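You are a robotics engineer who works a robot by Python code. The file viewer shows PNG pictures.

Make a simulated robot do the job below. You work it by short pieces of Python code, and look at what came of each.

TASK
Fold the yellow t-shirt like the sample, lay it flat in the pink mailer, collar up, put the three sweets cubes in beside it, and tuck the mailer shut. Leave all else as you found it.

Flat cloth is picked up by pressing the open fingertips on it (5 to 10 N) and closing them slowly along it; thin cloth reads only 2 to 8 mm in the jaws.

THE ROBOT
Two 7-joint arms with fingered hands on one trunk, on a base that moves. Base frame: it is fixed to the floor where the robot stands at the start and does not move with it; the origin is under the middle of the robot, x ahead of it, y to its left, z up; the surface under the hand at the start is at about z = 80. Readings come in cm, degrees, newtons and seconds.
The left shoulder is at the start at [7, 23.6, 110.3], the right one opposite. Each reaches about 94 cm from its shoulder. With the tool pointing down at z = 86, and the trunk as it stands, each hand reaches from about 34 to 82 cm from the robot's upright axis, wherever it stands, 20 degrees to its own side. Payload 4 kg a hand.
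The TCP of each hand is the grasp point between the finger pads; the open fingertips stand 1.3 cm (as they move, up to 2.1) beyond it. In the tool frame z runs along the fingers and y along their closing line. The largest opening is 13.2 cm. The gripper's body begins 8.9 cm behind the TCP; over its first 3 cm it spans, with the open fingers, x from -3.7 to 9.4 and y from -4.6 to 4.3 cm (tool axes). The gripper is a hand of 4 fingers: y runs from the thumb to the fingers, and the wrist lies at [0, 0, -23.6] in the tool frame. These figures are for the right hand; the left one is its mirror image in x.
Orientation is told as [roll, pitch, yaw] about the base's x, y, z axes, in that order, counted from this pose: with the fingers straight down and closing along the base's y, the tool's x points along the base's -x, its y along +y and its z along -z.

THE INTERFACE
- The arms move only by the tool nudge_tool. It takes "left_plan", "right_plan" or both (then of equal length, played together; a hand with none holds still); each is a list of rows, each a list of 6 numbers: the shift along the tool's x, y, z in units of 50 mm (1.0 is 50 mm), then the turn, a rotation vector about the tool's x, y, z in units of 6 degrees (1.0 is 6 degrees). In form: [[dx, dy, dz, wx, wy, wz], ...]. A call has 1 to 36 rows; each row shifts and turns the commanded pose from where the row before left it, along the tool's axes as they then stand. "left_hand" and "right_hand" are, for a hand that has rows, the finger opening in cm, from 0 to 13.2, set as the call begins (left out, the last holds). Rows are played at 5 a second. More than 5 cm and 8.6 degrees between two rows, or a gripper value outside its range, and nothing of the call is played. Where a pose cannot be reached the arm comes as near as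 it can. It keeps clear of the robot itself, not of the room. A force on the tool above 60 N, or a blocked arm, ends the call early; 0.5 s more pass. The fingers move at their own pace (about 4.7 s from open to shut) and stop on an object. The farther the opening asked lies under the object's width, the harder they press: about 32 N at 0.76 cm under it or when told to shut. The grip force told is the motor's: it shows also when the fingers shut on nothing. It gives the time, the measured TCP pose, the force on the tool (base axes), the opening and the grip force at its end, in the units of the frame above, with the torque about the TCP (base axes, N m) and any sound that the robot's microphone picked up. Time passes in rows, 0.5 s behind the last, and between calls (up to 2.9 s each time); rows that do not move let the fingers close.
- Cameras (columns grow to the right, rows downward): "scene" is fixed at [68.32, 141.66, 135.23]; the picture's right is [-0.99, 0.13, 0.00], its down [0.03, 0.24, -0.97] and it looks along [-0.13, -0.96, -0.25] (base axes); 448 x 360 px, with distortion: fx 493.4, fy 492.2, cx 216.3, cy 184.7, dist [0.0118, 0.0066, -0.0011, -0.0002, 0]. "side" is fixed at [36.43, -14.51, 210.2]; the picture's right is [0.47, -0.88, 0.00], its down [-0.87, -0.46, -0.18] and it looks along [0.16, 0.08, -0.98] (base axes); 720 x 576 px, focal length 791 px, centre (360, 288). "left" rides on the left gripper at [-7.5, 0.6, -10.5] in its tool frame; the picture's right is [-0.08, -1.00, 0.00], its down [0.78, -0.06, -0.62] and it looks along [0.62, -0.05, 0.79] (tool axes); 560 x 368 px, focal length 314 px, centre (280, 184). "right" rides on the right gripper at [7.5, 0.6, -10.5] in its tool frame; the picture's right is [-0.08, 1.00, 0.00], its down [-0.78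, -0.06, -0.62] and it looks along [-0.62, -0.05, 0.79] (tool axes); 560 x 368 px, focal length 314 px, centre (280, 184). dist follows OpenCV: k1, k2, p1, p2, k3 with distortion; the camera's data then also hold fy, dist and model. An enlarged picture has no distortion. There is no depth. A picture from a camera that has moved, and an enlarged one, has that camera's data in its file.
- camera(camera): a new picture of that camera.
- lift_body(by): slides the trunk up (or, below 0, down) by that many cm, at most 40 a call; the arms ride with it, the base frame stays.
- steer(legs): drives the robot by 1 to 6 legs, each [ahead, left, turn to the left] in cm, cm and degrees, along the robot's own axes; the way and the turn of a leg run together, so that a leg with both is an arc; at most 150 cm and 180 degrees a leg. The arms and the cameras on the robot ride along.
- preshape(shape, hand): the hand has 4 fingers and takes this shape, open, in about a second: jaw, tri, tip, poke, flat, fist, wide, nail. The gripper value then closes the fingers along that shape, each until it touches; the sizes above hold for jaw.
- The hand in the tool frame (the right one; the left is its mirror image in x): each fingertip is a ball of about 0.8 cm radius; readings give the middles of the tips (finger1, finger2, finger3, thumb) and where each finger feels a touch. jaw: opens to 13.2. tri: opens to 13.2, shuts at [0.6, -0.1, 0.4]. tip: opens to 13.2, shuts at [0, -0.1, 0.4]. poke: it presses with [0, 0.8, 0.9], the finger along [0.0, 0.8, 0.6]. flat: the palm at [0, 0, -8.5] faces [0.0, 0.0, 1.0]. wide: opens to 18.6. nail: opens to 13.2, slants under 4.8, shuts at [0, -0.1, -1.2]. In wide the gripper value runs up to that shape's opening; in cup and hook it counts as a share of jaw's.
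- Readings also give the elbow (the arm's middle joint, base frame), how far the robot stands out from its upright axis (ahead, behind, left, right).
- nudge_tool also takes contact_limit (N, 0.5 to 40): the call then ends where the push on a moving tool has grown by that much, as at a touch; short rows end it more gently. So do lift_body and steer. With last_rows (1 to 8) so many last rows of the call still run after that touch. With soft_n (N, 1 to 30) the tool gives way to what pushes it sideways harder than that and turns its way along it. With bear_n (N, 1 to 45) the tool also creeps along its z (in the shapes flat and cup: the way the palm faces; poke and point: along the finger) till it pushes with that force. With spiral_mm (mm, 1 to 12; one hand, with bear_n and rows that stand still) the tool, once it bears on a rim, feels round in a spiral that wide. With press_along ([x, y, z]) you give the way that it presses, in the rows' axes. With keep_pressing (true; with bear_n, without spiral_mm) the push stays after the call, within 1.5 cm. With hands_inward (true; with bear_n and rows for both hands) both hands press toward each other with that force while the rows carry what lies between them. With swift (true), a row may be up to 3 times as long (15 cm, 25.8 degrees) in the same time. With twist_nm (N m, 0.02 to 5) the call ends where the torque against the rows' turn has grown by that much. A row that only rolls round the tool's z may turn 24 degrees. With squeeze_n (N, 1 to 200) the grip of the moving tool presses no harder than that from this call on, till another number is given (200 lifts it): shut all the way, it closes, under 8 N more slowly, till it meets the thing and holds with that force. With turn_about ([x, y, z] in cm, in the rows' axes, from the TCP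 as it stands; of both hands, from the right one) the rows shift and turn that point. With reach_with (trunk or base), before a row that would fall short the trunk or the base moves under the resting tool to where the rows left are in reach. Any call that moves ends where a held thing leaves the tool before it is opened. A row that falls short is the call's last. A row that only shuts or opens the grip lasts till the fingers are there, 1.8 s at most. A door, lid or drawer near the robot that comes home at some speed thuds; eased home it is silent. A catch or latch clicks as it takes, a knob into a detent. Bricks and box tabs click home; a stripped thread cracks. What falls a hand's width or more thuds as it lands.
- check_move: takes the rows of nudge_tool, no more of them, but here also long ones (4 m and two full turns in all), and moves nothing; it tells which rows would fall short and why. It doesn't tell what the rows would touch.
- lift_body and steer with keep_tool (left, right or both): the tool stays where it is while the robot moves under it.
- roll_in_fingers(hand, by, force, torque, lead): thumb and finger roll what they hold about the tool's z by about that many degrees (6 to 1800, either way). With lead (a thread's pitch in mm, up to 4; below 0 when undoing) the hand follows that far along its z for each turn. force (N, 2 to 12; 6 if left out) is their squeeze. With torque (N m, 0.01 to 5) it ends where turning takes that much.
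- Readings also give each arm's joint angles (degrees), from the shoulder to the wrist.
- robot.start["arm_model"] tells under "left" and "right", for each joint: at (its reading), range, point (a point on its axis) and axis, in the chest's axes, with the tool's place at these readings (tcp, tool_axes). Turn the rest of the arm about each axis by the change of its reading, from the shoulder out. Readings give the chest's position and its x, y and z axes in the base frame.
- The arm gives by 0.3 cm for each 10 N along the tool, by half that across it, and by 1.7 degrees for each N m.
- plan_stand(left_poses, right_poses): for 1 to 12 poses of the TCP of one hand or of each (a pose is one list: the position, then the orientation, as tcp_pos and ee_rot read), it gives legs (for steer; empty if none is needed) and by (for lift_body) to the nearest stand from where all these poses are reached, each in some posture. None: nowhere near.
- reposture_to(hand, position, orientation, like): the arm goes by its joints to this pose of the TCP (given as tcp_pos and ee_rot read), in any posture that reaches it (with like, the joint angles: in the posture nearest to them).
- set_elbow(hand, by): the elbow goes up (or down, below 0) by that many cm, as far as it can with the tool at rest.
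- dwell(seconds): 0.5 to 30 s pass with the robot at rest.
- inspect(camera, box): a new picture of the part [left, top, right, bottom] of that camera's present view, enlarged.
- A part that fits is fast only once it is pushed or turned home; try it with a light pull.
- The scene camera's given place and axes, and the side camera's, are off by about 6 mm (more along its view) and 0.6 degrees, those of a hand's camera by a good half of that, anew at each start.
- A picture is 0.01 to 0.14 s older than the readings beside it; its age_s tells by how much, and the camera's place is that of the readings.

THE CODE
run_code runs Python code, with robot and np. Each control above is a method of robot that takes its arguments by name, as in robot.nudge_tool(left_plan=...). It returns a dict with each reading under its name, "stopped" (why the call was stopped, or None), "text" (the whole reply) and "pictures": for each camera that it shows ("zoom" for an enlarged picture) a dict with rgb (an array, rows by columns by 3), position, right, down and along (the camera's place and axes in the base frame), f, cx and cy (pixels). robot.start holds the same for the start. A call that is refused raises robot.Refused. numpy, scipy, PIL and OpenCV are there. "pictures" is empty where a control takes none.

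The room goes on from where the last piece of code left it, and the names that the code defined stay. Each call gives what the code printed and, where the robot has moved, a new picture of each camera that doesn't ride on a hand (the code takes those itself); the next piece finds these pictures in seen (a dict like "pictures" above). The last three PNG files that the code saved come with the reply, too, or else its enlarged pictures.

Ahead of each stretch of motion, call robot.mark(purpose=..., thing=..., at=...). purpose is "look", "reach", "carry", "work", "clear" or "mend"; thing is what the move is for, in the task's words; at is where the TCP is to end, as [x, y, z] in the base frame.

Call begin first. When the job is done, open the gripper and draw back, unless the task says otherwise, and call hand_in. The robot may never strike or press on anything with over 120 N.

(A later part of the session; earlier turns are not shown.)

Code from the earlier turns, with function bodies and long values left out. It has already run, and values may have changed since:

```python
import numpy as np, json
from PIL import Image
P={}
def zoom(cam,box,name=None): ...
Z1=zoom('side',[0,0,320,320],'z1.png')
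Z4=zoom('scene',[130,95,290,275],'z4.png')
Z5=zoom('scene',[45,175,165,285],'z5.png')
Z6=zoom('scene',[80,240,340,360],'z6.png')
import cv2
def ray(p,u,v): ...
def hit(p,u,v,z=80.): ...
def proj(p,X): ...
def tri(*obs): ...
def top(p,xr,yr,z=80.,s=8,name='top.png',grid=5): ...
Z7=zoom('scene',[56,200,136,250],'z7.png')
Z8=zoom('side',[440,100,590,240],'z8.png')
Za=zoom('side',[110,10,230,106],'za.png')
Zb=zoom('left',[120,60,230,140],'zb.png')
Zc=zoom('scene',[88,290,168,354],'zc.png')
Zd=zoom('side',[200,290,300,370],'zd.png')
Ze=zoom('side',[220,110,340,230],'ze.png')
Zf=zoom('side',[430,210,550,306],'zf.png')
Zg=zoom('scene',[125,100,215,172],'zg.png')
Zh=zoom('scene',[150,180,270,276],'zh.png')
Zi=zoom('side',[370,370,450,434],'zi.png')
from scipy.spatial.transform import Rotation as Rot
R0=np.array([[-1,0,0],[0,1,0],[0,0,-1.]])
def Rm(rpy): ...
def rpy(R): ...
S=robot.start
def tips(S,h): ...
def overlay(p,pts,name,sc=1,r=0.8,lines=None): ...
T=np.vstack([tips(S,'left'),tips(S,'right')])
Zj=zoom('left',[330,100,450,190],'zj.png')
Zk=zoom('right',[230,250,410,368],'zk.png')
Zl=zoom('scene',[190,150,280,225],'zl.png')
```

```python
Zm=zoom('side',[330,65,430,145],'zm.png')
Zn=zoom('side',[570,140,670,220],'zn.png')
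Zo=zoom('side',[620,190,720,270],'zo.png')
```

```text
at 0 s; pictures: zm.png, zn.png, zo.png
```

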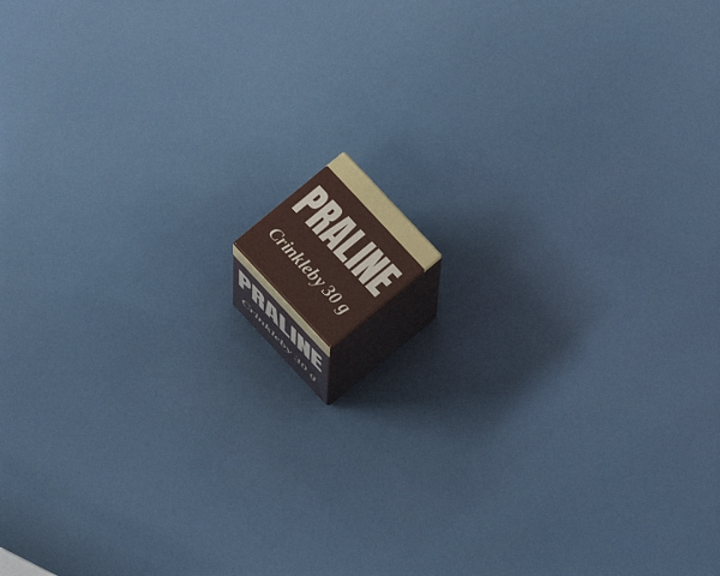

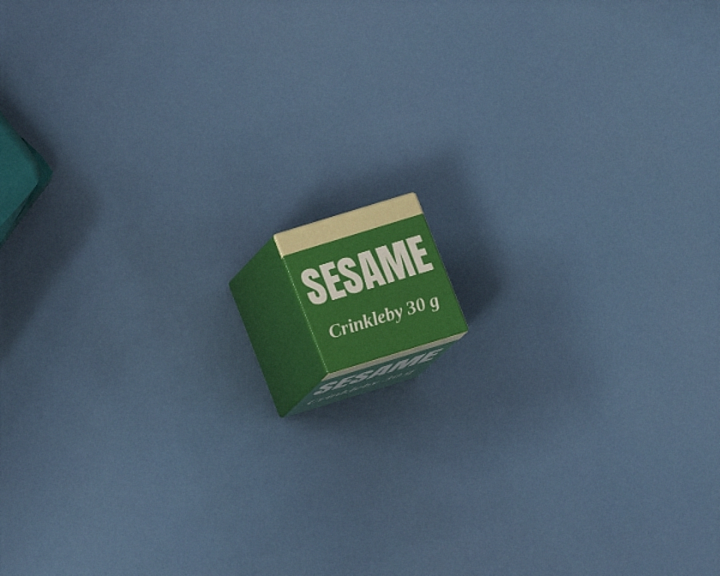

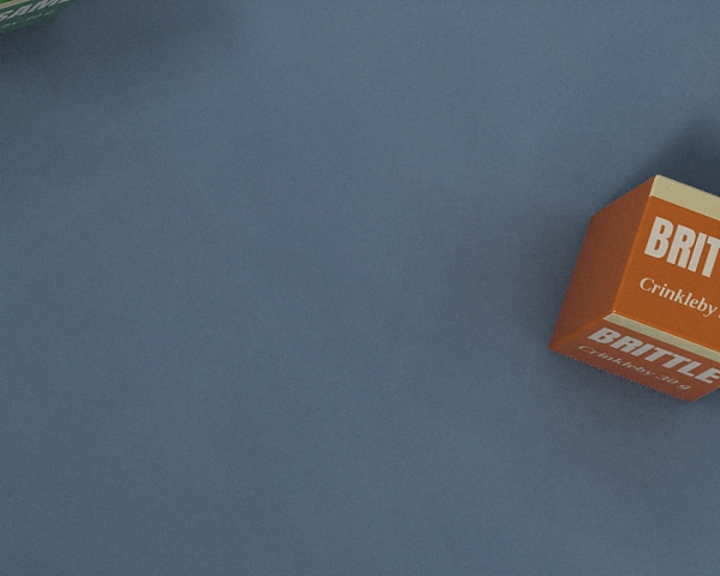

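```python
from scipy.optimize import least_squares
def camR(p): return np.stack([p['right'],p['down'],p['along']],1)
def corr(p,c):
    q=dict(p); R=camR(p); q['position']=np.array(p['position'])+R@c[:3]
    R2=R@Rot.from_rotvec(np.radians(c[3:])).as_matrix()
    q['right'],q['down'],q['along']=R2[:,0],R2[:,1],R2[:,2]; return q
CN=['scene','side','left','right']
s7=448/1120
TP={
'mFL':[('side',Zd,104,371),('scene',Zh,815/2,361/2),('left',Zj,412/2,608/2)],
'mFLb':[('scene',Zh,811/2,543/2),('left',Zj,268/2,222/2)],
'mBL':[('side',Ze,364,425),('scene',Zh,147/2,414/2)],
'mFR':[('side',Zi,396,515),('scene',Zh,596/2,124/2)],
'mBR':[('side',Zf,266,409),('right',Zk,906/2,139/2)],
'wL':[('side',Ze,122,125),('scene',Zg,450/2,602/2)],
'wR':[('side',Zf,628,299),('scene',Zg,276/2,343/2)],
'lidL':[('side',Ze,316,173),('scene',Zg,417/2,446/2)],
'colR':[('side',Za,555,276),('scene',Zc,32,135)],
'colL':[('side',Za,228,144),('scene',Zc,27.5,285.5)],
'hemR':[('side',Z1,267,556),('scene',Z6,333,189),('left',Zb,403,281)],
'pitL':[('side',Z1,76,183),('scene',Z6,200,341)],
'pitR':[('side',Ze,53,300),('scene',Z6,161,205)],
'g1':[('side',Zn,275,234),('scene',Z7,303*s7,179*s7),('right',Zk,297/2,685/2)],
'g2':[('side',Zn,415,192),('scene',Z7,215*s7,153*s7),('right',Zk,213/2,730/2)],
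'g3':[('side',Zn,467,331),('scene',Z7,326*s7,121*s7),('right',Zk,109/2,692/2)],
'g4':[('side',Zn,328,374),('scene',Z7,414*s7,143*s7),('right',Zk,191/2,647/2)],
'g1b':[('side',Zn,229,282),('scene',Z7,311*s7,309*s7),('right',Zk,297/2,550/2)],
'g4b':[('side',Zn,281,417),('scene',Z7,423*s7,276*s7),('right',Zk,197/2,511/2)],
'p1':[('side',Zm,343,152),('scene',Z7,249*s7,789*s7)],
'p2':[('side',Zm,441,256),('scene',Z7,337*s7,721*s7)],
'p3':[('side',Zm,331,347),('scene',Z7,498*s7,738*s7)],
'p4':[('side',Zm,233,243),('scene',Z7,415*s7,801*s7)],
'tabFR':[('side',P['side'],634,561),('scene',Zl,300/2,356/2)],
}
KP=[('scene',Zl,510/2,664/2,T[0]),('scene',Zl,596/2,661/2,T[1]),('scene',Zl,683/2,657/2,T[2]),
    ('scene',Zl,278/2,259/2,T[4]),('scene',Zl,214/2,261/2,T[5]),('scene',Zl,150/2,263/2,T[6]),
    ('side',Zi,468,203,T[4]),('side',Zi,533,79,T[5]),('side',Zd,205,106,T[3])]
ZP={'mFLb':0.1,'colR':0.4,'colL':0.4,'hemR':0.3,'pitL':0.3,'pitR':0.3,'g1b':0,'g4b':0,'tabFR':0}
def BA():
    names=list(TP)
    x0=np.concatenate([np.zeros(24),[80.]]+[tri(*[(p,u,v) for c,p,u,v in TP[n]])[0] for n in names])
    def res(x):
        C={c:x[6*i:6*i+6] for i,c in enumerate(CN)}; zt=x[24]; r=[]
        for c in CN:
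            k=1 if c in('scene','side') else 0.6
            r+=list(C[c][:3]/(np.array([.5,.5,.8])*k))+list(C[c][3:]/(0.5*k))
        for i,n in enumerate(names):
            X=x[25+3*i:28+3*i]
            for c,p,u,v in TP[n]:
                q=corr(p,C[c]); d=(X-q['position'])@q['along']
                r+=list((proj(q,X)-[u,v])*d/q['f']/0.12)
            if n in ZP: r.append((X[2]-zt-ZP[n])/0.12)
        for c,p,u,v,X in KP:
            q=corr(p,C[c]); d=(X-q['position'])@q['along']
            r+=list((proj(q,X)-[u,v])*d/q['f']/0.35)
        return np.array(r)
    s=least_squares(res,x0,loss='soft_l1')
    C={c:s.x[6*i:6*i+6] for i,c in enumerate(CN)}
    return C,s.x[24],{n:s.x[25+3*i:28+3*i] for i,n in enumerate(names)},s
CC,ZT,PT,sol=BA()
np.set_printoptions(suppress=True,precision=2,linewidth=160)
print(CC,ZT,sol.cost,np.abs(sol.fun).max())
for n in PT: print(n,PT[n])
def cs(p): return corr(p,CC['side'])
def cn(p): return corr(p,CC['scene'])
for c,p,u,v,X in KP:
    q=corr(p,CC[c]); print(c,(proj(q,X)-[u,v])*((X-q['position'])@q['along'])/q['f'])
```

```text
{'scene': array([ 0.12, -0.04,  0.54, -0.55, -0.15,  0.19]), 'side': array([ 0.18, -0.3 , -0.93,  0.24,  0.05, -0.2 ]), 'left': array([-0.04, -0.21, -0.12,  0.07, -0.01, -0.09]), 'right': array([ 0.1 , -0.05, -0.52, -0.07, -0.03,  0.04])} 80.02630823485042 11.285268369515261 2.082920099919308
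mFL [38.78 12.17 87.67]
mFLb [38.79 12.06 80.16]
mBL [64.1  14.34 87.65]
mFR [ 41.79 -21.52  87.49]
mBR [ 67.06 -19.3   87.59]
wL [ 63.63  19.51 109.58]
wR [ 67.61 -24.33 109.45]
lidL [ 64.15  13.17 112.46]
colR [82.08 41.19 80.36]
colL [81.14 51.91 80.36]
hemR [38.36 26.26 80.32]
pitL [61.39 61.6  80.39]
pitR [64.24 28.15 80.37]
g1 [ 94.9  -31.18  83.55]
g2 [ 97.39 -33.65  83.58]
g3 [ 94.92 -36.13  83.56]
g4 [ 92.41 -33.69  83.6 ]
g1b [ 94.92 -31.19  80.04]
g4b [ 92.45 -33.69  80.04]
p1 [90.36 10.39 83.57]
p2 [89.1   7.09 83.62]
p3 [85.83  8.33 83.57]
p4 [87.04 11.61 83.62]
tabFR [ 39.87 -62.28  79.99]
scene [ 0.07 -0.09]
scene [ 0.12 -0.18]
scene [-0.03 -0.18]
scene [-0.02  0.15]
scene [-0.02  0.11]
scene [-0.05  0.11]
side [ 0.11 -0.05]
side [ 0.13 -0.05]
side [-0.45 -0.14]
at 0 s; pictures: none, as the robot has not moved
```

```python
def cr(p): return corr(p,CC['right'])
def cl(p): return corr(p,CC['left'])
print('sample collarL',tri((cs(Z8),358,43),(cn(Z7),27*s7,540*s7)))
print('sample collarR',tri((cs(Z8),560,168),(cn(Z7),143*s7,397*s7),(cr(Zk),626/2,617/2)))
print('sample shoulderL',tri((cs(Z8),256,37),(cn(Z7),85*s7,572*s7)))
print('sample shoulderR',tri((cs(Z8),608,266),(cn(Z7),290*s7,320*s7),(cr(Zk),494/2,592/2)))
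print('sample fold R',tri((cn(Z7),1045*s7,312*s7),(cr(Zk),563/2,165/2)))
for n,uv,z in [('foldL',(942,570),81),('foldR',(1070,345),81),('hemL',(68,605),80.3),('stickend',(1015,436),82),('lolly',(625,436),82)]:
    print(n,hit(cn(Z7),uv[0]*s7,uv[1]*s7,z))
print('foldR r',hit(cr(Zk),575/2,140/2,81),hit(cr(Zk),880/2,117/2,80.8))
SH={}
for n,uv in dict(slvLtop=(29,82),slvLbot=(36,181),pitL=(76,183),shL=(168,66),colL=(266,62),colR=(364,101),shR=(428,170),pitR=(386,313),slvRbot=(413,337),hemR=(267,556),stick=(216,276),lolly=(256,195)).items():
    SH[n]=hit(cs(Z1),*uv,80.3)
SH['hemL']=hit(cn(Z6),426,310,80.3);SH['slvRtop']=hit(cn(Z6),102,183,80.3)
SH['neckL']=hit(cs(Za),185,160,80.3);SH['neckR']=hit(cs(Za),570,316,80.3);SH['neckB']=hit(cs(Za),385,252,80.3)
th=np.radians(5.0); U=np.array([np.cos(th),np.sin(th),0]);V=np.array([-np.sin(th),np.cos(th),0]);Zh_=np.array([0,0,1.])
def uv_(X): return np.array([X@U,X@V,X[2]])
for n in SH: print(n,SH[n],uv_(SH[n]))
for n in PT: print(n,uv_(PT[n]))
print('white',[hit(cs(Ze),*q,84.5) for q in [(429,64),(719,208)]],[hit(cn(Z5),*q,80) for q in [(272,316),(309,313)]])
print('white top',tri((cs(Ze),429,64),(cn(Z5),270,271)))
print('table',[uv_(hit(cs(P['side']),*q,80)) for q in [(0,289),(634,561),(322,0),(719,156),(12,0),(0,30),(719,310)]])
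print('table scene',[uv_(hit(cn(P['scene']),*q,80)) for q in [(48,197),(0,330),(364,358)]])
```

```text
sample collarL (array([ 98.68, -12.32,  80.93]), [0.03, 0.03])
sample collarR (array([ 97.66, -22.25,  80.9 ]), [0.06, 0.03, 0.05])
sample shoulderL (array([96.68, -8.4 , 81.48]), [0.01, 0.01])
sample shoulderR (array([ 94.56, -25.87,  81.49]), [0.07, 0.07, 0.01])
sample fold R (array([ 76.19, -24.04,  81.38]), [0.08, 0.08])
foldL [77.96 -7.14 81.  ]
foldR [ 75.6  -22.71  81.  ]
hemL [97.35 -9.58 80.3 ]
stickend [ 76.53 -13.16  82.  ]
lolly [ 85.49 -14.46  82.  ]
foldR r [ 75.74 -23.74  81.  ] [ 75.73 -17.36  80.8 ]
slvLtop [68.16 71.49 80.3 ] [74.13 65.28 80.3 ]
slvLbot [59.67 65.24 80.3 ] [65.13 59.79 80.3 ]
pitL [61.33 61.69 80.3 ] [66.48 56.11 80.3 ]
shL [76.11 60.25 80.3 ] [81.08 53.39 80.3 ]
colL [81.07 51.9  80.3 ] [85.28 44.63 80.3 ]
colR [82.05 41.22 80.3 ] [85.33 33.91 80.3 ]
shR [78.72 32.03 80.3 ] [81.21 25.05 80.3 ]
pitR [64.1  28.34 80.3 ] [66.32 22.64 80.3 ]
slvRbot [63.23 24.85 80.3 ] [65.16 19.25 80.3 ]
hemR [38.42 26.27 80.3 ] [40.57 22.82 80.3 ]
stick [59.6  44.67 80.3 ] [63.27 39.3  80.3 ]
lolly [68.55 45.54 80.3 ] [72.26 39.39 80.3 ]
hemL [35.43 59.08 80.3 ] [40.45 55.76 80.3 ]
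slvRtop [72.57 19.16 80.3 ] [73.97 12.76 80.3 ]
neckL [80.11 52.77 80.3 ] [84.41 45.59 80.3 ]
neckR [81.2  40.15 80.3 ] [84.39 32.92 80.3 ]
neckB [80.38 46.02 80.3 ] [84.08 38.84 80.3 ]
mFL [39.69  8.74 87.67]
mFLb [39.69  8.64 80.16]
mBL [65.11  8.7  87.65]
mFR [ 39.75 -25.08  87.49]
mBR [ 65.12 -25.07  87.59]
wL [ 65.09  13.89 109.58]
wR [ 65.23 -30.13 109.45]
lidL [ 65.06   7.53 112.46]
colR [85.36 33.87 80.36]
colL [85.35 44.64 80.36]
hemR [40.5  22.82 80.32]
pitL [66.53 56.01 80.39]
pitR [66.45 22.44 80.37]
g1 [ 91.82 -39.33  83.55]
g2 [ 94.09 -42.01  83.58]
g3 [ 91.41 -44.27  83.56]
g4 [ 89.12 -41.61  83.6 ]
g1b [ 91.84 -39.34  80.04]
g4b [ 89.16 -41.62  80.04]
p1 [90.92  2.48 83.57]
p2 [89.38 -0.71 83.62]
p3 [86.23  0.82 83.57]
p4 [87.72  3.98 83.62]
tabFR [ 34.28 -65.52  79.99]
white [array([77.35, 19.5 , 84.5 ]), array([77.47,  7.95, 84.5 ])] [array([77.62, 19.29, 80.  ]), array([74.67, 19.13, 80.  ])]
white top (array([77.52, 19.62, 84.05]), [0.03, 0.03])
table [array([33.84, 47.37, 80.  ]), array([ 34.33, -65.55,  80.  ]), array([103.84,  18.75,  80.  ]), array([103.83, -56.69,  80.  ]), array([81.83, 70.28, 80.  ]), array([75.76, 69.52, 80.  ]), array([ 77.98, -65.25,  80.  ])]
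table scene [array([104.79, -66.52,  80.  ]), array([104.15,  35.56,  80.  ]), array([35.66, 61.39, 80.  ])]
at 0 s; pictures: none, as the robot has not moved
```

```python
AM=robot.start['arm_model']
def fk(h,q):
    m=AM[h]; R=np.eye(3); t=np.zeros(3); pts=[]; axs=[]
    for i in range(7):
        a=np.array(m['axis'][i]);a=a/np.linalg.norm(a);p=np.array(m['point'][i])
        pts.append(R@p+t); axs.append(R@a)
        Ri=Rot.from_rotvec(a*np.radians(q[i]-m['at'][i])).as_matrix()
        t=R@(p-Ri@p)+t; R=R@Ri
    return R@np.array(m['tcp'])+t, R@np.array(m['tool_axes']).T, np.array(pts), np.array(axs)
def ik(h,p,R,q0,it=60,cen=0.15):
    rg=np.array(AM[h]['range']);q=np.array(q0,float);mid=rg.mean(1);half=(rg[:,1]-rg[:,0])/2
    for k in range(it):
        pp,RR,pts,axs=fk(h,q)
        e=np.concatenate([p-pp,20*Rot.from_matrix(R@RR.T).as_rotvec()])
        J=np.vstack([np.cross(axs,pp-pts).T,20*axs.T])
        free=np.ones(7,bool)
        for _ in range(3):
            Jf=J*free; Ji=Jf.T@np.linalg.inv(Jf@Jf.T+1.0*np.eye(6))
            dq=np.degrees(Ji@e)
            if k<it-10: dq+=(np.eye(7)-Ji@Jf)@(-cen*((q-mid)/half)**5*20*free)
            bad=((q+dq>rg[:,1])|(q+dq<rg[:,0]))&free
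            if not bad.any(): break
            free&=~bad
        dq*=min(1,15/max(1e-9,np.abs(dq).max())); q=np.clip(q+dq,rg[:,0],rg[:,1])
    pp,RR,pts,axs=fk(h,q)
    return q,np.linalg.norm(p-pp),np.degrees(Rot.from_matrix(R@RR.T).magnitude()),pts
RT=Rot.from_euler('z',5,degrees=True).as_matrix()
def W(u,v,z): return RT@np.array([u,v,z],float)
def RW(yaw=0,ru=0,rv=0):
    # yaw about z in table frame, then tilt about table u (ru) and table v (rv)
    return RT@Rot.from_euler('y',rv,degrees=True).as_matrix()@Rot.from_euler('x',ru,degrees=True).as_matrix()@Rot.from_euler('z',yaw,degrees=True).as_matrix()@R0
def test(base,poses,q0=None,verbose=True,cz=110.25):
    u0,v0,hd=base; Rb=Rot.from_euler('z',5+hd,degrees=True).as_matrix(); pb=W(u0,v0,cz)
    out={}
    for h in poses:
        q=(q0 or {}).get(h,AM[h]['at']); out[h]=[]
        for (p,R) in poses[h]:
            q,ep,er,pts=ik(h,Rb.T@(p-pb),Rb.T@R,q)
            ptsw=(pts@Rb.T+pb)@RT
            out[h].append((q,ep,er,ptsw))
            if verbose: print(h,uv_(p),'err %.1f %.1f'%(ep,er),q.round(0),'elb',ptsw[3].round(0),'wr',ptsw[5].round(0))
    return out
# ru>0: fingertips point to +v
seq=[(30.8,81,0),(40,92,0),(48,101,10),(38,88,35),(32,82,40),(47.8,81,0),(31,101,-10),(41,88,-35),(47,82,-40)]
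for base in [(3,42,0),(3,50,-15)]:
  print(base)
  o=test(base,{'left':[(W(81,v,z),RW(0,t)) for v,z,t in seq],'right':[(W(42.7,v,z),RW(0,t)) for v,z,t in seq]})
```

```text
(3, 42, 0)
left [81.  30.8 81. ] err 32.9 22.0 [ 122.   26. -100.   96.  -77.   13. -114.] elb [ 38.  78. 127.] wr [ 55.  53. 123.]
left [81. 40. 92.] err 6.9 24.1 [ 110.    9. -110.   66.  -62.   12. -120.] elb [ 43.  68. 121.] wr [ 66.  47. 113.]
left [ 81.  48. 101.] err 5.6 26.6 [ 122.    9. -128.   57.  -58.   37. -125.] elb [ 40.  68. 127.] wr [ 70.  56. 122.]
left [81. 38. 88.] err 11.4 51.3 [ 110.    9. -128.   57.  -46.   30. -125.] elb [ 43.  68. 120.] wr [ 72.  55. 109.]
left [81. 32. 82.] err 17.7 55.0 [ 106.    9. -128.   57.  -46.   30. -125.] elb [ 44.  68. 118.] wr [ 72.  55. 105.]
left [81.  47.8 81. ] err 3.1 13.4 [ 102.   -1. -133.   42.  -52.   36. -124.] elb [ 44.  63. 116.] wr [ 74.  52. 104.]
left [ 81.  31. 101.] err 5.6 25.4 [ 115.   -1. -133.   42.  -24.   58.  -95.] elb [ 42.  63. 123.] wr [ 74.  49. 120.]
left [81. 41. 88.] err 1.0 1.4 [  94.   -4. -147.   16.    7.   74.  -78.] elb [ 44.  62. 110.] wr [ 79.  55. 107.]
left [81. 47. 82.] err 1.1 1.4 [  90.    4. -137.   22.   -8.   70. -100.] elb [ 44.  66. 108.] wr [ 79.  62. 100.]
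right [42.7 30.8 81. ] err 0.0 0.0 [ 114.   29. -114.  127.  -68.   10.   96.] elb [ 39.   4. 122.] wr [ 43.  31. 105.]
right [42.7 40.  92. ] err 0.0 0.0 [ 128.   15. -107.  119.  -66.   29.  104.] elb [ 37.  12. 131.] wr [ 43.  40. 116.]
right [ 42.7  48.  101. ] err 0.0 0.0 [133.  13. -99. 110. -64.  37. 106.] elb [ 35.  14. 133.] wr [ 43.  44. 124.]
right [42.7 38.  88. ] err 0.0 0.0 [100.  52. -95. 132. -53.  11.  86.] elb [ 33.  -7. 114.] wr [ 43.  24. 107.]
right [42.7 32.  82. ] err 0.0 0.0 [ 85.  65. -92. 131. -50.  11.  67.] elb [ 27. -12. 109.] wr [ 43.  17. 100.]
right [42.7 47.8 81. ] err 0.0 0.0 [ 112.    1. -109.  108.  -66.   15.  107.] elb [ 42.  21. 122.] wr [ 43.  48. 105.]
right [ 42.7  31.  101. ] err 0.0 0.0 [ 146.   19. -114.  118.  -73.   45.   91.] elb [ 29.  10. 138.] wr [ 43.  35. 124.]
right [42.7 41.  88. ] err 1.5 9.2 [ 130.  -11. -117.  105.  -75.   39.  102.] elb [ 36.  28. 131.] wr [ 42.  50. 109.]
right [42.7 47.  82. ] err 3.5 20.7 [ 119.  -11. -115.  101.  -75.   30.  104.] elb [ 40.  28. 125.] wr [ 43.  51. 105.]
(3, 50, -15)
left [81.  30.8 81. ] err 6.1 22.3 [ 106.    6. -129.   60.  -42.   21.  -99.] elb [ 49.  64. 118.] wr [ 70.  41. 103.]
left [81. 40. 92.] err 1.7 19.2 [ 112.    7. -133.   48.  -49.   41. -109.] elb [ 48.  64. 122.] wr [ 75.  47. 113.]
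left [ 81.  48. 101.] err 4.0 17.9 [ 123.   10. -133.   53.  -71.   38. -124.] elb [ 45.  67. 128.] wr [ 72.  51. 123.]
left [81. 38. 88.] err 14.5 33.2 [ 114.   10. -133.   53.  -71.   34. -125.] elb [ 48.  66. 122.] wr [ 74.  51. 113.]
left [81. 32. 82.] err 21.0 37.5 [ 110.   10. -133.   53.  -71.   36. -123.] elb [ 48.  66. 120.] wr [ 74.  51. 109.]
left [81.  47.8 81. ] err 4.1 6.8 [ 104.    0. -138.   38.  -69.   38. -125.] elb [ 48.  60. 116.] wr [ 75.  47. 106.]
left [ 81.  31. 101.] err 3.4 17.1 [ 116.    0. -138.   38.  -38.   58.  -97.] elb [ 46.  61. 124.] wr [ 76.  44. 121.]
left [81. 41. 88.] err 0.0 0.0 [ 101.   13. -126.   36.  -40.   56. -113.] elb [ 50.  67. 115.] wr [ 81.  55. 107.]
left [81. 47. 82.] err 0.0 0.0 [  94.   23. -118.   41.  -40.   52. -123.] elb [ 50.  73. 111.] wr [ 81.  62. 100.]
right [42.7 30.8 81. ] err 0.0 0.0 [ 113.   23. -114.  118.  -67.   12.   78.] elb [ 30.   7. 122.] wr [ 43.  31. 105.]
right [42.7 40.  92. ] err 0.0 0.0 [ 128.   11. -107.  113.  -66.   30.   88.] elb [ 29.  15. 131.] wr [ 43.  40. 116.]
right [ 42.7  48.  101. ] err 0.0 0.0 [132.   9. -99. 106. -62.  40.  92.] elb [ 28.  17. 134.] wr [ 43.  44. 124.]
right [42.7 38.  88. ] err 0.0 0.0 [103.  43. -99. 121. -52.  22.  71.] elb [ 24.  -2. 116.] wr [ 43.  24. 107.]
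right [42.7 32.  82. ] err 0.0 0.0 [ 90.  52. -97. 116. -52.  23.  54.] elb [ 20.  -5. 110.] wr [ 43.  17. 100.]
right [42.7 47.8 81. ] err 0.0 0.0 [ 112.   -3. -108.  105.  -66.   16.   93.] elb [ 36.  22. 122.] wr [ 43.  48. 105.]
right [ 42.7  31.  101. ] err 0.0 0.0 [ 144.   13. -116.  111.  -72.   43.   74.] elb [ 22.  15. 138.] wr [ 43.  35. 124.]
right [42.7 41.  88. ] err 3.2 18.6 [ 129.   -2. -111.  113.  -72.   26.   92.] elb [ 31.  22. 131.] wr [ 41.  45. 111.]
right [42.7 47.  82. ] err 5.3 30.3 [ 117.   -2. -109.  111.  -72.   17.   94.] elb [ 35.  21. 125.] wr [ 41.  46. 106.]
at 0 s; pictures: none, as the robot has not moved
```

```python
def _rot(a,t):
    K=np.array([[0,-a[2],a[1]],[a[2],0,-a[0]],[-a[1],a[0],0]]);return np.eye(3)+np.sin(t)*K+(1-np.cos(t))*K@K
_AX={h:[np.array(a)/np.linalg.norm(a) for a in AM[h]['axis']] for h in AM}
def fk(h,q):
    m=AM[h]; R=np.eye(3); t=np.zeros(3); pts=[]; axs=[]
    for i in range(7):
        a=_AX[h][i];p=np.array(m['point'][i])
        pts.append(R@p+t); axs.append(R@a)
        Ri=_rot(a,np.radians(q[i]-m['at'][i]))
        t=R@(p-Ri@p)+t; R=R@Ri
    return R@np.array(m['tcp'])+t, R@np.array(m['tool_axes']).T, np.array(pts), np.array(axs)
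def ik(h,p,R,q0,wq=0.002):
    rg=np.array(AM[h]['range']);q0=np.clip(np.array(q0,float),rg[:,0]+.6,rg[:,1]-.6)
    def f(q):
        pp,RR,pts,axs=fk(h,q)
        return np.concatenate([pp-p,20*Rot.from_matrix(RR@R.T).as_rotvec(),wq*(q-q0)])
    def J(q):
        pp,RR,pts,axs=fk(h,q)
        return np.vstack([np.radians(1)*np.vstack([np.cross(axs,pp-pts).T,20*axs.T]),wq*np.eye(7)])
    q=least_squares(f,q0,J,bounds=(rg[:,0]+.5,rg[:,1]-.5),max_nfev=60).x
    pp,RR,pts,axs=fk(h,q)
    return q,np.linalg.norm(p-pp),np.degrees(Rot.from_matrix(R@RR.T).magnitude()),pts
for base in [(5,42,0),(5,46,-15)]:
  print(base)
  o=test(base,{'left':[(W(81,v,z),RW(0,t)) for v,z,t in seq],'right':[(W(42.7,v,z),RW(0,t)) for v,z,t in seq]})
for base in [(5,39,0)]:
  print(base,'swapped')
  o=test(base,{'right':[(W(81,v,z),RW(0,t)) for v,z,t in seq],'left':[(W(42.7,v,z),RW(0,t)) for v,z,t in seq]})
```

```text
(5, 42, 0)
left [81.  30.8 81. ] err 3.6 14.7 [  98.  -22. -146.   25.  -42.   50. -105.] elb [ 43.  51. 112.] wr [ 73.  37. 104.]
left [81. 40. 92.] err 2.4 11.2 [ 109.  -17. -146.   27.  -54.   59. -118.] elb [ 43.  54. 118.] wr [ 75.  43. 115.]
left [ 81.  48. 101.] err 3.0 14.6 [ 118.  -15. -146.   31.  -71.   56. -135.] elb [ 42.  55. 124.] wr [ 73.  47. 123.]
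left [81. 38. 88.] err 5.9 26.9 [ 105.  -22. -132.   32.  -77.   21. -132.] elb [ 42.  50. 117.] wr [ 68.  35. 109.]
left [81. 32. 82.] err 7.3 29.7 [  77.  -22.  -42.   21.  -66.  -84. -171.] elb [ 43.  50. 106.] wr [ 66.  29. 102.]
left [81.  47.8 81. ] err 2.5 11.0 [  88.   -8.  -53.    8.  -79.  -38. -171.] elb [ 46.  58. 111.] wr [ 74.  49. 104.]
left [ 81.  31. 101.] err 4.4 17.4 [  97.  -17.   -4.    8.  -73.  -74. -171.] elb [ 44.  55. 118.] wr [ 70.  39. 122.]
left [81. 41. 88.] err 0.0 0.1 [  95.   -6. -139.   16.  -23.   74. -104.] elb [ 46.  60. 111.] wr [ 81.  55. 107.]
left [81. 47. 82.] err 0.0 0.0 [  90.    3. -133.   19.  -21.   71. -112.] elb [ 46.  65. 108.] wr [ 81.  62. 100.]
right [42.7 30.8 81. ] err 0.0 0.0 [ 114.   29. -113.  131.  -68.    9.  100.] elb [ 41.   4. 122.] wr [ 43.  31. 105.]
right [42.7 40.  92. ] err 0.0 0.0 [ 124.   17. -100.  122.  -72.   27.  106.] elb [ 40.  12. 129.] wr [ 43.  40. 116.]
right [ 42.7  48.  101. ] err 0.0 0.0 [128.  14. -92. 112. -70.  35. 108.] elb [ 39.  13. 132.] wr [ 43.  44. 124.]
right [42.7 38.  88. ] err 0.0 0.0 [ 107.   52. -102.  136.  -48.   10.   89.] elb [ 34.  -7. 117.] wr [ 43.  24. 107.]
right [42.7 32.  82. ] err 0.0 0.0 [  99.   66. -110.  135.  -42.   10.   69.] elb [ 28. -12. 112.] wr [ 43.  17. 100.]
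right [42.7 47.8 81. ] err 0.0 0.0 [ 110.    1. -105.  111.  -69.   13.  109.] elb [ 45.  21. 121.] wr [ 43.  48. 105.]
right [ 42.7  31.  101. ] err 0.0 0.0 [ 139.   22. -103.  121.  -83.   43.   92.] elb [ 34.   8. 135.] wr [ 43.  35. 124.]
right [42.7 41.  88. ] err 0.0 0.0 [ 129.  -22. -118.   97.  -83.   44.   98.] elb [ 37.  34. 129.] wr [ 43.  55. 107.]
right [42.7 47.  82. ] err 2.0 11.4 [ 117.  -22. -115.   92.  -83.   34.  102.] elb [ 40.  34. 123.] wr [ 43.  56. 103.]
(5, 46, -15)
left [81.  30.8 81. ] err 2.1 9.2 [  97.  -13. -146.   23.  -54.   52. -110.] elb [ 48.  49. 112.] wr [ 76.  34. 104.]
left [81. 40. 92.] err 1.2 5.9 [ 109.   -6. -146.   30.  -67.   58. -124.] elb [ 48.  53. 119.] wr [ 78.  42. 115.]
left [ 81.  48. 101.] err 1.9 9.5 [ 118.   -3. -146.   33.  -83.   52. -141.] elb [ 47.  56. 125.] wr [ 76.  46. 124.]
left [81. 38. 88.] err 4.2 20.8 [ 102.  -18. -146.   26.  -83.   33. -131.] elb [ 45.  47. 115.] wr [ 71.  32. 108.]
left [81. 32. 82.] err 5.9 27.2 [  96.  -22. -146.   23.  -79.   29. -126.] elb [ 44.  45. 111.] wr [ 69.  28. 103.]
left [81.  47.8 81. ] err 0.2 0.9 [  99.   -0. -146.   26.  -66.   54. -131.] elb [ 51.  56. 113.] wr [ 80.  48. 105.]
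left [ 81.  31. 101.] err 1.7 8.3 [ 116.   -8. -146.   29.  -50.   67. -106.] elb [ 47.  53. 123.] wr [ 77.  38. 123.]
left [81. 41. 88.] err 0.0 0.0 [ 106.   23. -128.   54.  -35.   50. -109.] elb [ 51.  70. 118.] wr [ 81.  55. 107.]
left [81. 47. 82.] err 0.0 0.0 [ 100.   33. -127.   56.  -28.   49. -114.] elb [ 51.  75. 114.] wr [ 81.  62. 100.]
right [42.7 30.8 81. ] err 0.0 0.0 [ 112.   18. -111.  120.  -68.   12.   86.] elb [ 34.   6. 122.] wr [ 43.  31. 105.]
right [42.7 40.  92. ] err 0.0 0.0 [122.   7. -98. 113. -73.  28.  93.] elb [ 34.  13. 128.] wr [ 43.  40. 116.]
right [ 42.7  48.  101. ] err 0.0 0.0 [126.   4. -89. 104. -71.  36.  95.] elb [ 33.  15. 131.] wr [ 43.  44. 124.]
right [42.7 38.  88. ] err 0.0 0.0 [102.  39. -98. 125. -50.  18.  78.] elb [ 28.  -5. 116.] wr [ 43.  24. 107.]
right [42.7 32.  82. ] err 0.0 0.0 [  95.   50. -104.  122.  -45.   19.   62.] elb [ 23.  -8. 112.] wr [ 43.  17. 100.]
right [42.7 47.8 81. ] err 0.0 0.0 [ 109.   -8. -103.  104.  -70.   15.   97.] elb [ 39.  21. 121.] wr [ 43.  48. 105.]
right [ 42.7  31.  101. ] err 0.0 0.0 [ 136.   12. -102.  111.  -83.   40.   78.] elb [ 28.  11. 135.] wr [ 43.  35. 124.]
right [42.7 41.  88. ] err 1.1 5.9 [ 128.  -22. -110.   98.  -83.   35.   91.] elb [ 34.  31. 129.] wr [ 42.  52. 109.]
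right [42.7 47.  82. ] err 3.3 17.8 [ 116.  -22. -108.   95.  -83.   24.   95.] elb [ 37.  30. 123.] wr [ 42.  53. 104.]
(5, 39, 0) swapped
right [81.  30.8 81. ] err 1.4 6.6 [  98.  -11. -146.   24.  -57.   53.   51.] elb [ 45.  24. 112.] wr [ 77.  29. 104.]
right [81. 40. 92.] err 2.3 10.8 [ 109.  -17. -146.   28.  -55.   59.   61.] elb [ 43.  27. 119.] wr [ 75.  37. 115.]
right [ 81.  48. 101.] err 2.7 11.8 [ 114.  -18. -146.   25.  -37.   69.   81.] elb [ 42.  28. 121.] wr [ 75.  40. 123.]
right [81. 38. 88.] err 0.0 0.0 [  97.   -2. -138.   20.  -24.   73.   74.] elb [ 46.  19. 112.] wr [ 81.  24. 107.]
right [81. 32. 82.] err 0.0 0.0 [  90.    5. -134.   21.  -20.   71.   68.] elb [ 46.  15. 109.] wr [ 81.  17. 100.]
right [81.  47.8 81. ] err 3.2 13.3 [  97.  -22. -146.   22.  -47.   51.   70.] elb [ 43.  30. 112.] wr [ 74.  43. 104.]
right [ 81.  31. 101.] err 2.9 14.0 [ 117.  -13. -146.   30.  -72.   55.   42.] elb [ 42.  25. 124.] wr [ 73.  32. 123.]
right [81. 41. 88.] err 5.5 25.2 [ 106.  -22. -138.   33.  -75.   26.   49.] elb [ 42.  31. 117.] wr [ 69.  44. 109.]
right [81. 47. 82.] err 6.2 20.8 [ 69. -22. -42.  30.  -7. -99. -53.] elb [ 42.  31. 101.] wr [ 70.  53. 102.]
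left [42.7 30.8 81. ] err 0.0 0.0 [ 108.   -2. -104.  107.  -71.   14.  -71.] elb [ 45.  58. 121.] wr [ 43.  31. 105.]
left [42.7 40.  92. ] err 0.0 0.0 [120.  15. -96. 120. -77.  26. -74.] elb [ 42.  69. 127.] wr [ 43.  40. 116.]
left [ 42.7  48.  101. ] err 0.0 0.0 [ 138.   19. -102.  119.  -83.   43.  -86.] elb [ 35.  71. 135.] wr [ 43.  44. 124.]
left [42.7 38.  88. ] err 0.4 2.1 [ 128.  -22. -116.   95.  -83.   43.  -82.] elb [ 37.  47. 129.] wr [ 43.  26. 108.]
left [42.7 32.  82. ] err 2.5 13.7 [ 116.  -22. -114.   91.  -83.   33.  -78.] elb [ 40.  47. 123.] wr [ 43.  24. 103.]
left [42.7 47.8 81. ] err 0.0 0.0 [ 115.   24. -114.  129.  -65.   10.  -78.] elb [ 42.  74. 123.] wr [ 43.  48. 105.]
left [ 42.7  31.  101. ] err 0.0 0.0 [130.  10. -93. 110. -68.  35. -71.] elb [ 38.  66. 132.] wr [ 43.  35. 124.]
left [42.7 41.  88. ] err 0.0 0.0 [ 108.   48. -104.  135.  -46.    9.  -88.] elb [ 36.  86. 117.] wr [ 43.  55. 107.]
left [42.7 47.  82. ] err 0.0 0.0 [ 100.   62. -111.  135.  -40.    8. -108.] elb [ 30.  92. 112.] wr [ 43.  62. 100.]
at 0 s; pictures: none, as the robot has not moved
```

```python
a=zoom('scene',[290,230,448,360],'a.png')
b=zoom('side',[0,260,400,576],'b.png')
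c=zoom('left',[230,160,430,368],'c.png')
for z in (20,25,30):
    print(z,[hit(cs(P['side']),*q,z).round(0) for q in [(246,421),(326,465),(352,556),(158,449),(127,497)]])
```

```text
20 [array([27., 11., 20.]), array([ 27., -11.,  20.]), array([ 12., -26.,  20.]), array([11., 26., 20.]), array([-1., 27., 20.])]
25 [array([27., 10., 25.]), array([ 27., -11.,  25.]), array([ 12., -26.,  25.]), array([12., 25., 25.]), array([-0., 26., 25.])]
30 [array([27.,  9., 30.]), array([ 27., -11.,  30.]), array([ 13., -26.,  30.]), array([13., 24., 30.]), array([ 1., 24., 30.])]
at 0 s; pictures: a.png, b.png, c.png
```

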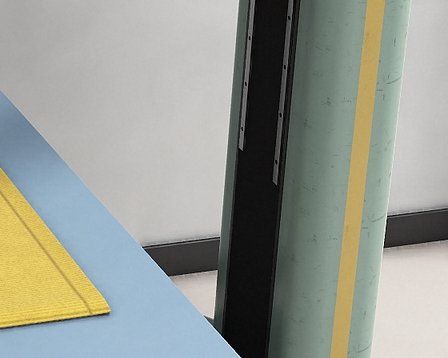

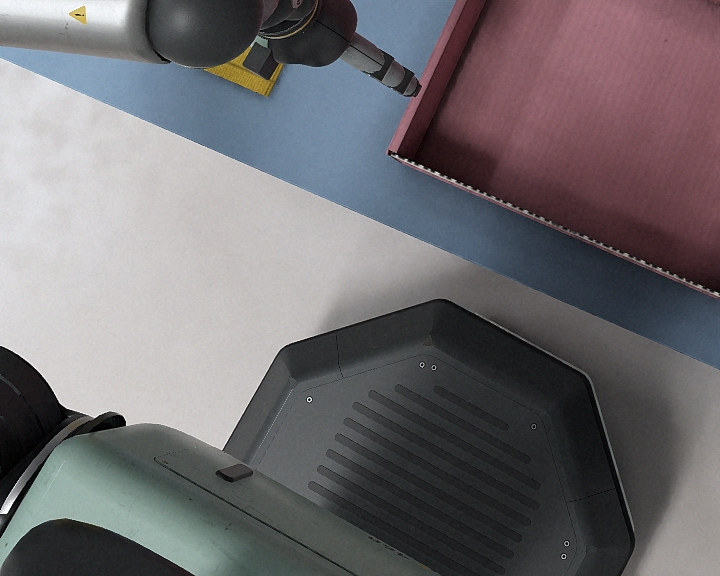

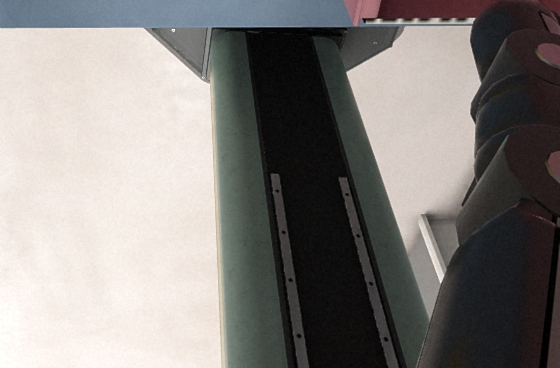

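```python
import itertools,time
def score(base,poses,cz=110.25):
    o=test(base,poses,verbose=False,cz=cz)
    e=0;m=99
    for h in o:
        rg=np.array(AM[h]['range'])
        for q,ep,er,pts in o[h]:
            e=max(e,ep+er/3)
    return round(e,1)
seqA=[(30.8,81,0),(48,100,0),(38,88,22),(32,82,22)]
seqB=[(47.8,81,0),(31,99,0),(41,88,-22),(47,82,-22)]
def mk(seq,far): 
    near='right' if far=='left' else 'left'
    return {far:[(W(81,v,z),RW(0,t)) for v,z,t in seq],near:[(W(42.7,v,z),RW(0,t)) for v,z,t in seq]}
t0=time.time()
for u0 in (7,10,13):
  for hd in (0,-10,-20,-30):
    print(u0,hd,[(v0,score((u0,v0,hd),mk(seqA,'left')),score((u0,v0,hd),mk(seqB,'left'))) for v0 in (22,28,34,40,46)])
print(time.time()-t0)
```

```text
7 0 [(22, np.float64(5.5), np.float64(11.6)), (28, np.float64(7.1), np.float64(7.4)), (34, np.float64(9.3), np.float64(6.0)), (40, np.float64(12.1), np.float64(7.4)), (46, np.float64(15.3), np.float64(9.4))]
7 -10 [(22, np.float64(6.5), np.float64(16.2)), (28, np.float64(4.2), np.float64(11.8)), (34, np.float64(6.1), np.float64(7.6)), (40, np.float64(8.2), np.float64(5.1)), (46, np.float64(10.7), np.float64(6.7))]
7 -20 [(22, np.float64(10.3), np.float64(20.8)), (28, np.float64(5.7), np.float64(16.3)), (34, np.float64(3.1), np.float64(11.9)), (40, np.float64(5.3), np.float64(7.6)), (46, np.float64(7.7), np.float64(4.4))]
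7 -30 [(22, np.float64(14.0), np.float64(25.3)), (28, np.float64(9.2), np.float64(20.6)), (34, np.float64(4.8), np.float64(16.1)), (40, np.float64(2.5), np.float64(11.8)), (46, np.float64(4.8), np.float64(7.6))]
10 0 [(22, np.float64(3.5), np.float64(11.7)), (28, np.float64(5.2), np.float64(7.5)), (34, np.float64(7.6), np.float64(4.2)), (40, np.float64(10.6), np.float64(5.5)), (46, np.float64(13.8), np.float64(7.7))]
10 -10 [(22, np.float64(5.9), np.float64(16.2)), (28, np.float64(2.3), np.float64(11.9)), (34, np.float64(4.3), np.float64(7.6)), (40, np.float64(6.5), np.float64(3.6)), (46, np.float64(9.1), np.float64(5.0))]
10 -20 [(22, np.float64(9.5), np.float64(20.7)), (28, np.float64(4.8), np.float64(16.2)), (34, np.float64(1.5), np.float64(11.8)), (40, np.float64(3.6), np.float64(7.5)), (46, np.float64(6.1), np.float64(3.5))]
10 -30 [(22, np.float64(12.8), np.float64(25.0)), (28, np.float64(8.0), np.float64(20.3)), (34, np.float64(3.6), np.float64(15.8)), (40, np.float64(1.1), np.float64(11.4)), (46, np.float64(3.2), np.float64(7.2))]
13 0 [(22, np.float64(2.0), np.float64(12.0)), (28, np.float64(3.4), np.float64(7.7)), (34, np.float64(6.1), np.float64(3.7)), (40, np.float64(9.1), np.float64(3.7)), (46, np.float64(12.3), np.float64(6.0))]
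13 -10 [(22, np.float64(5.5), np.float64(16.4)), (28, np.float64(0.9), np.float64(12.0)), (34, np.float64(2.5), np.float64(7.7)), (40, np.float64(4.8), np.float64(3.7)), (46, np.float64(7.7), np.float64(3.3))]
13 -20 [(22, np.float64(8.8), np.float64(20.7)), (28, np.float64(4.0), np.float64(16.2)), (34, np.float64(0.0), np.float64(11.8)), (40, np.float64(2.0), np.float64(7.5)), (46, np.float64(4.4), np.float64(3.4))]
13 -30 [(22, np.float64(11.6), np.float64(25.0)), (28, np.float64(6.8), np.float64(20.2)), (34, np.float64(2.4), np.float64(15.7)), (40, np.float64(0.0), np.float64(11.3)), (46, np.float64(1.8), np.float64(7.0))]
10.194629907608032
at 0 s; pictures: none, as the robot has not moved
```

```python
seqA=[(30.8,81,0,0),(47,100,0,-10),(38,88,20,-10),(32,82,20,-10)]
seqB=[(47.8,81,0,0),(32,99,0,-10),(41,88,-15,-6),(47,82,-15,0)]
def mk(seq,far): 
    near='right' if far=='left' else 'left'
    return {far:[(W(80.5,v,z),RW(0,t,l)) for v,z,t,l in seq],near:[(W(42.7,v,z),RW(0,t)) for v,z,t,l in seq]}
def sc2(base,poses):
    o=test(base,poses,verbose=False)
    return '/'.join('%.1f'%max(ep+er/3 for q,ep,er,pts in o[h]) for h in ('left','right'))
for u0 in (9,12,15):
  for hd in (0,-10,-20):
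    print(u0,hd,' | '.join('%d A %s B %s'%(v0,sc2((u0,v0,hd),mk(seqA,'left')),sc2((u0,v0,hd),mk(seqB,'left'))) for v0 in (28,33,38,43,48)))
```

```text
9 0 28 A 2.1/0.0 B 0.0/4.6 | 33 A 4.4/0.0 B 0.7/1.3 | 38 A 6.8/0.0 B 1.9/0.0 | 43 A 7.6/0.0 B 3.8/0.0 | 48 A 10.7/0.1 B 6.4/0.0
9 -10 28 A 0.0/1.0 B 0.0/9.1 | 33 A 0.7/0.0 B 0.0/5.5 | 38 A 2.6/0.0 B 0.0/2.1 | 43 A 4.9/0.0 B 1.1/0.0 | 48 A 7.7/0.0 B 2.7/0.0
9 -20 28 A 0.0/4.4 B 0.0/13.4 | 33 A 0.0/0.8 B 0.0/9.8 | 38 A 0.0/0.0 B 0.0/6.1 | 43 A 1.8/0.0 B 0.0/2.7 | 48 A 4.1/0.0 B 0.4/0.0
12 0 28 A 0.4/0.0 B 0.0/4.9 | 33 A 2.8/0.0 B 0.0/1.5 | 38 A 5.3/1.0 B 0.2/0.0 | 43 A 7.9/2.2 B 2.4/0.0 | 48 A 10.0/2.6 B 5.1/0.0
12 -10 28 A 0.0/0.4 B 0.0/9.2 | 33 A 0.0/0.0 B 0.0/5.6 | 38 A 1.0/0.0 B 0.0/2.2 | 43 A 3.6/0.0 B 0.0/0.0 | 48 A 6.4/0.0 B 1.1/0.0
12 -20 28 A 0.0/3.5 B 0.0/13.4 | 33 A 0.0/0.0 B 0.0/9.7 | 38 A 0.0/0.0 B 0.0/6.1 | 43 A 0.2/0.0 B 0.0/2.6 | 48 A 2.5/0.0 B 0.0/0.0
15 0 28 A 0.0/0.0 B 0.0/5.3 | 33 A 1.2/1.3 B 0.0/2.0 | 38 A 3.8/3.4 B 0.0/0.0 | 43 A 6.5/4.7 B 1.1/0.2 | 48 A 9.4/5.2 B 3.8/2.0
15 -10 28 A 0.0/0.0 B 0.0/9.5 | 33 A 0.0/0.0 B 0.0/6.0 | 38 A 0.0/0.0 B 0.0/2.5 | 43 A 2.3/1.0 B 0.0/0.0 | 48 A 5.2/1.5 B 0.0/0.0
15 -20 28 A 0.0/2.7 B 0.0/13.6 | 33 A 0.0/0.0 B 0.0/9.9 | 38 A 0.0/0.0 B 0.0/6.3 | 43 A 0.0/0.0 B 0.0/2.8 | 48 A 1.0/0.0 B 0.0/0.0
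at 0 s; pictures: none, as the robot has not moved
```

```python
from scipy.interpolate import PchipInterpolator
ST=dict(robot.start)
def upd(r,show=True):
    global ST
    ST={**ST,**{k:v for k,v in r.items() if k not in('pictures',)}}
    if show:
        print('t',r.get('t'),'stopped:',r.get('stopped'))
        for h in('left','right'):
            p,R=pose(h)
            print(' ',h,'uvz',uv_(p),'rpyT',rpy(RT.T@R).round(1),'F',uv_(np.array(ST[h+'_contact_force'])).round(1),'gap',ST[h+'_finger_gap'],'grip',ST[h+'_finger_force'],'q',np.round(ST[h+'_joint angles']).astype(int),'elb',uv_(np.array(ST[h+'_elbow'])).round(0))
        ex=[l for l in r['text'].split('\n') if not l.startswith(('t:','left_tcp','right_tcp','left_ee','right_ee','left_contact','right_contact','left_torque','right_torque','left_finger_','right_finger_','left_shape','right_shape','left_joint','right_joint','left_elbow','right_elbow','chest','stands','trunk','robot x','left_fingertips','right_fingertips'))]
        if ex: print('  ',ex)
    return r
def pose(h): return np.array(ST[h+'_tcp_pos'],float),Rm(ST[h+'_ee_rot'])
def basepose():
    x,y,hd=ST['robot x, y, heading']; p=uv_(np.array([x,y,0.])); return round(p[0],1),round(p[1],1),round(hd-5,1)
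def rows_of(poses):
    out=[]
    for (p0,Ra),(p1,Rb) in zip(poses[:-1],poses[1:]):
        out.append([float(x) for x in list(Ra.T@(p1-p0)/5)+list(np.degrees(Rot.from_matrix(Ra.T@Rb).as_rotvec())/6)])
    return out
def plan(wps,v=3.0,w=6.5,ease=True,n=None,starts=None):
    """wps: {hand:[(p,R),...]} equal counts; smooth path through them, both hands in step"""
    hs=list(wps); K=len(wps[hs[0]])
    full={h:[(starts or {}).get(h) or pose(h)]+list(wps[h]) for h in hs}
    seg=[max(max(np.linalg.norm(full[h][i+1][0]-full[h][i][0])/v,np.degrees(Rot.from_matrix(full[h][i][1].T@full[h][i+1][1]).magnitude())/w) for h in hs)+1e-3 for i in range(K)]
    s=np.concatenate([[0],np.cumsum(seg)])
    N=n or max(1,int(np.ceil(s[-1]+(2 if ease and s[-1]>2 else 0))))
    while True:
        wt=np.ones(N)
        if ease and N>=5: wt[[0,-1]]=0.35; wt[[1,-2]]=0.75
        tt=np.concatenate([[0],np.cumsum(wt)])/wt.sum()*s[-1]
        out={}
        for h in hs:
            Pp=np.array([a for a,b in full[h]]); Q=np.array([Rot.from_matrix(b).as_quat() for a,b in full[h]])
            for i in range(1,len(Q)):
                if Q[i]@Q[i-1]<0: Q[i]*=-1
            pp=uv_T(Pp); pp=PchipInterpolator(s,pp)(tt)@RT.T; qq=PchipInterpolator(s,Q)(tt)
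            out[h]=[(pp[i],Rot.from_quat(qq[i]).as_matrix()) for i in range(N+1)]
        rr={h:np.array(rows_of(out[h])) for h in hs}
        if all(np.linalg.norm(r[:,:3],axis=1).max()<0.98 and np.linalg.norm(r[:,3:],axis=1).max()<1.41 for r in rr.values()): return out
        N+=1
def uv_T(Pp): return Pp@RT
def chk(pl):
    kw={h+'_plan':rows_of(pl[h]) for h in pl}
    r=robot.check_move(**kw); print('check:',r['text'][:900]); return r
def play(pl,still=0,show=True,**kw):
    rows={h:rows_of(pl[h])+[[0.]*6]*still for h in pl}
    N=len(next(iter(rows.values())))
    for i in range(0,N,36):
        r=upd(robot.nudge_tool(**{h+'_plan':rows[h][i:i+36] for h in rows},**kw),show)
        if r['stopped']: break
    return r
def mark(purpose,thing,at): robot.mark(purpose=purpose,thing=thing,at=[float(round(x,1)) for x in at])
def leg_to(u0,v0,hd):
    x,y,h0=ST['robot x, y, heading']; d=W(u0,v0,0)[:2]-[x,y]; dh=hd+5-h0
    a=np.radians(h0+dh/2); k=1 if abs(dh)<1e-3 else np.radians(dh/2)/np.sin(np.radians(dh/2))
    return [float(k*(d[0]*np.cos(a)+d[1]*np.sin(a))),float(k*(-d[0]*np.sin(a)+d[1]*np.cos(a))),float(dh)]
def cam(c,name=None,sc=2):
    p=robot.camera(camera=c)['pictures'][c]
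    if name: Image.fromarray(p['rgb']).resize((int(p['rgb'].shape[1]*sc),int(p['rgb'].shape[0]*sc)),Image.LANCZOS).save(name)
    return corr(p,CC[c])
leg=leg_to(10,37,-17);print(leg)
mark('reach','yellow t-shirt',W(58,42,96))
r=upd(robot.steer(legs=[leg]));print(basepose())
```

```text
[2.5089833377227926, 37.893471853693356, -11.9]
t 2.5 stopped: None
  left uvz [57.56 41.5  96.3 ] rpyT [  0.1  -0.2 -17.4] F [ 0.1 -0.1 -0.2] gap 13.18 grip 0.2 q [ 131   41 -108  120  -84   30 -105] elb [ 50.  70. 128.]
  right uvz [48.25 -4.53 95.36] rpyT [  0.1   0.3 -17.1] F [-0.1 -0.1  0.1] gap 13.18 grip 0.1 q [ 134   46 -120  110  -84   29   58] elb [ 22. -16. 127.]
(np.float64(9.6), np.float64(36.0), -16.9)
at 3 s; pictures: scene, side
```

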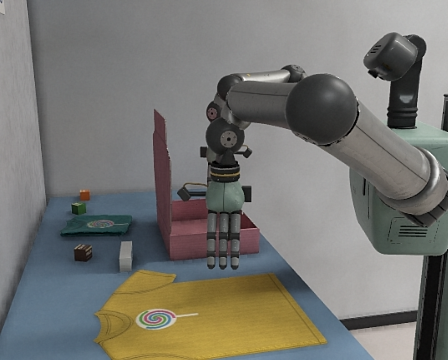

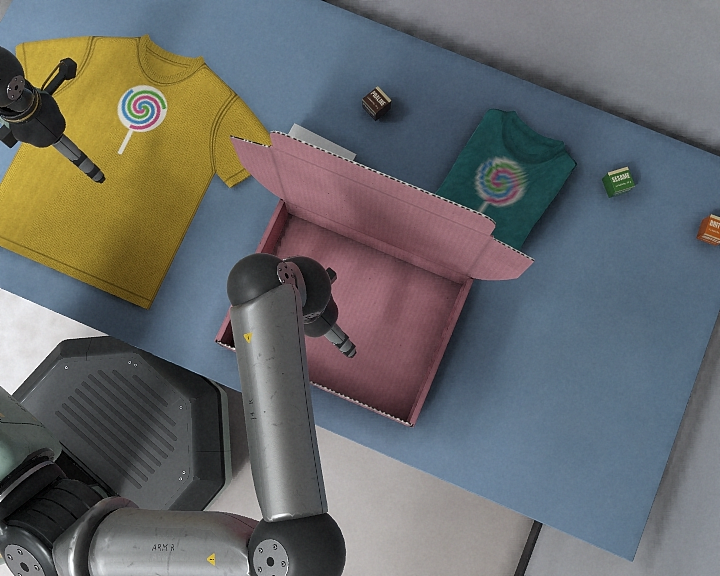

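```python
UF,UN=80.8,42.7
vR=30.6
pl=plan({'left':[(W(74,33,92),RW(-3)),(W(UF,vR,84),RW(0))],'right':[(W(44,22,94.5),RW(-5)),(W(UN,vR,84),RW(0))]},v=3.6)
seqA=[(vR,81.3,0,0),(36,92,0,-4),(47,100,0,-8),(38,88,20,-10),(32,82,20,-10)]
full={'left':pl['left'][::3]+[pl['left'][-1]]+[(W(UF,v,z),RW(0,t,l)) for v,z,t,l in seqA],'right':pl['right'][::3]+[pl['right'][-1]]+[(W(UN,v,z),RW(0,t)) for v,z,t,l in seqA]}
r=chk(full); print(len(pl['left']), r.keys())
```

```text
check: right hand would fall short: row 8 (row 8: the arm would meet the robot's body; short by 3.0 cm and 0.0 degrees; another posture of the arm reaches the last pose; with reach_with the robot looks for a place from which the rows are in reach)
left fingertips at the last pose, as now bent (base frame): [[78.9, 46.3, 84.5], [76.7, 46.1, 84.1], [74.4, 45.9, 83.7], [78.8, 32.1, 79.2]]
right fingertips at the last pose, as now bent (base frame): [[36.7, 42.7, 84.1], [39.0, 42.9, 84.1], [41.3, 43.1, 84.1], [40.2, 28.9, 79.1]]
15 dict_keys(['stopped', 'text', 'right hand would fall short', 'left fingertips at the last pose, as now bent (base frame)', 'right fingertips at the last pose, as now bent (base frame)', 'pictures'])
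at 3 s; pictures: scene, side
```

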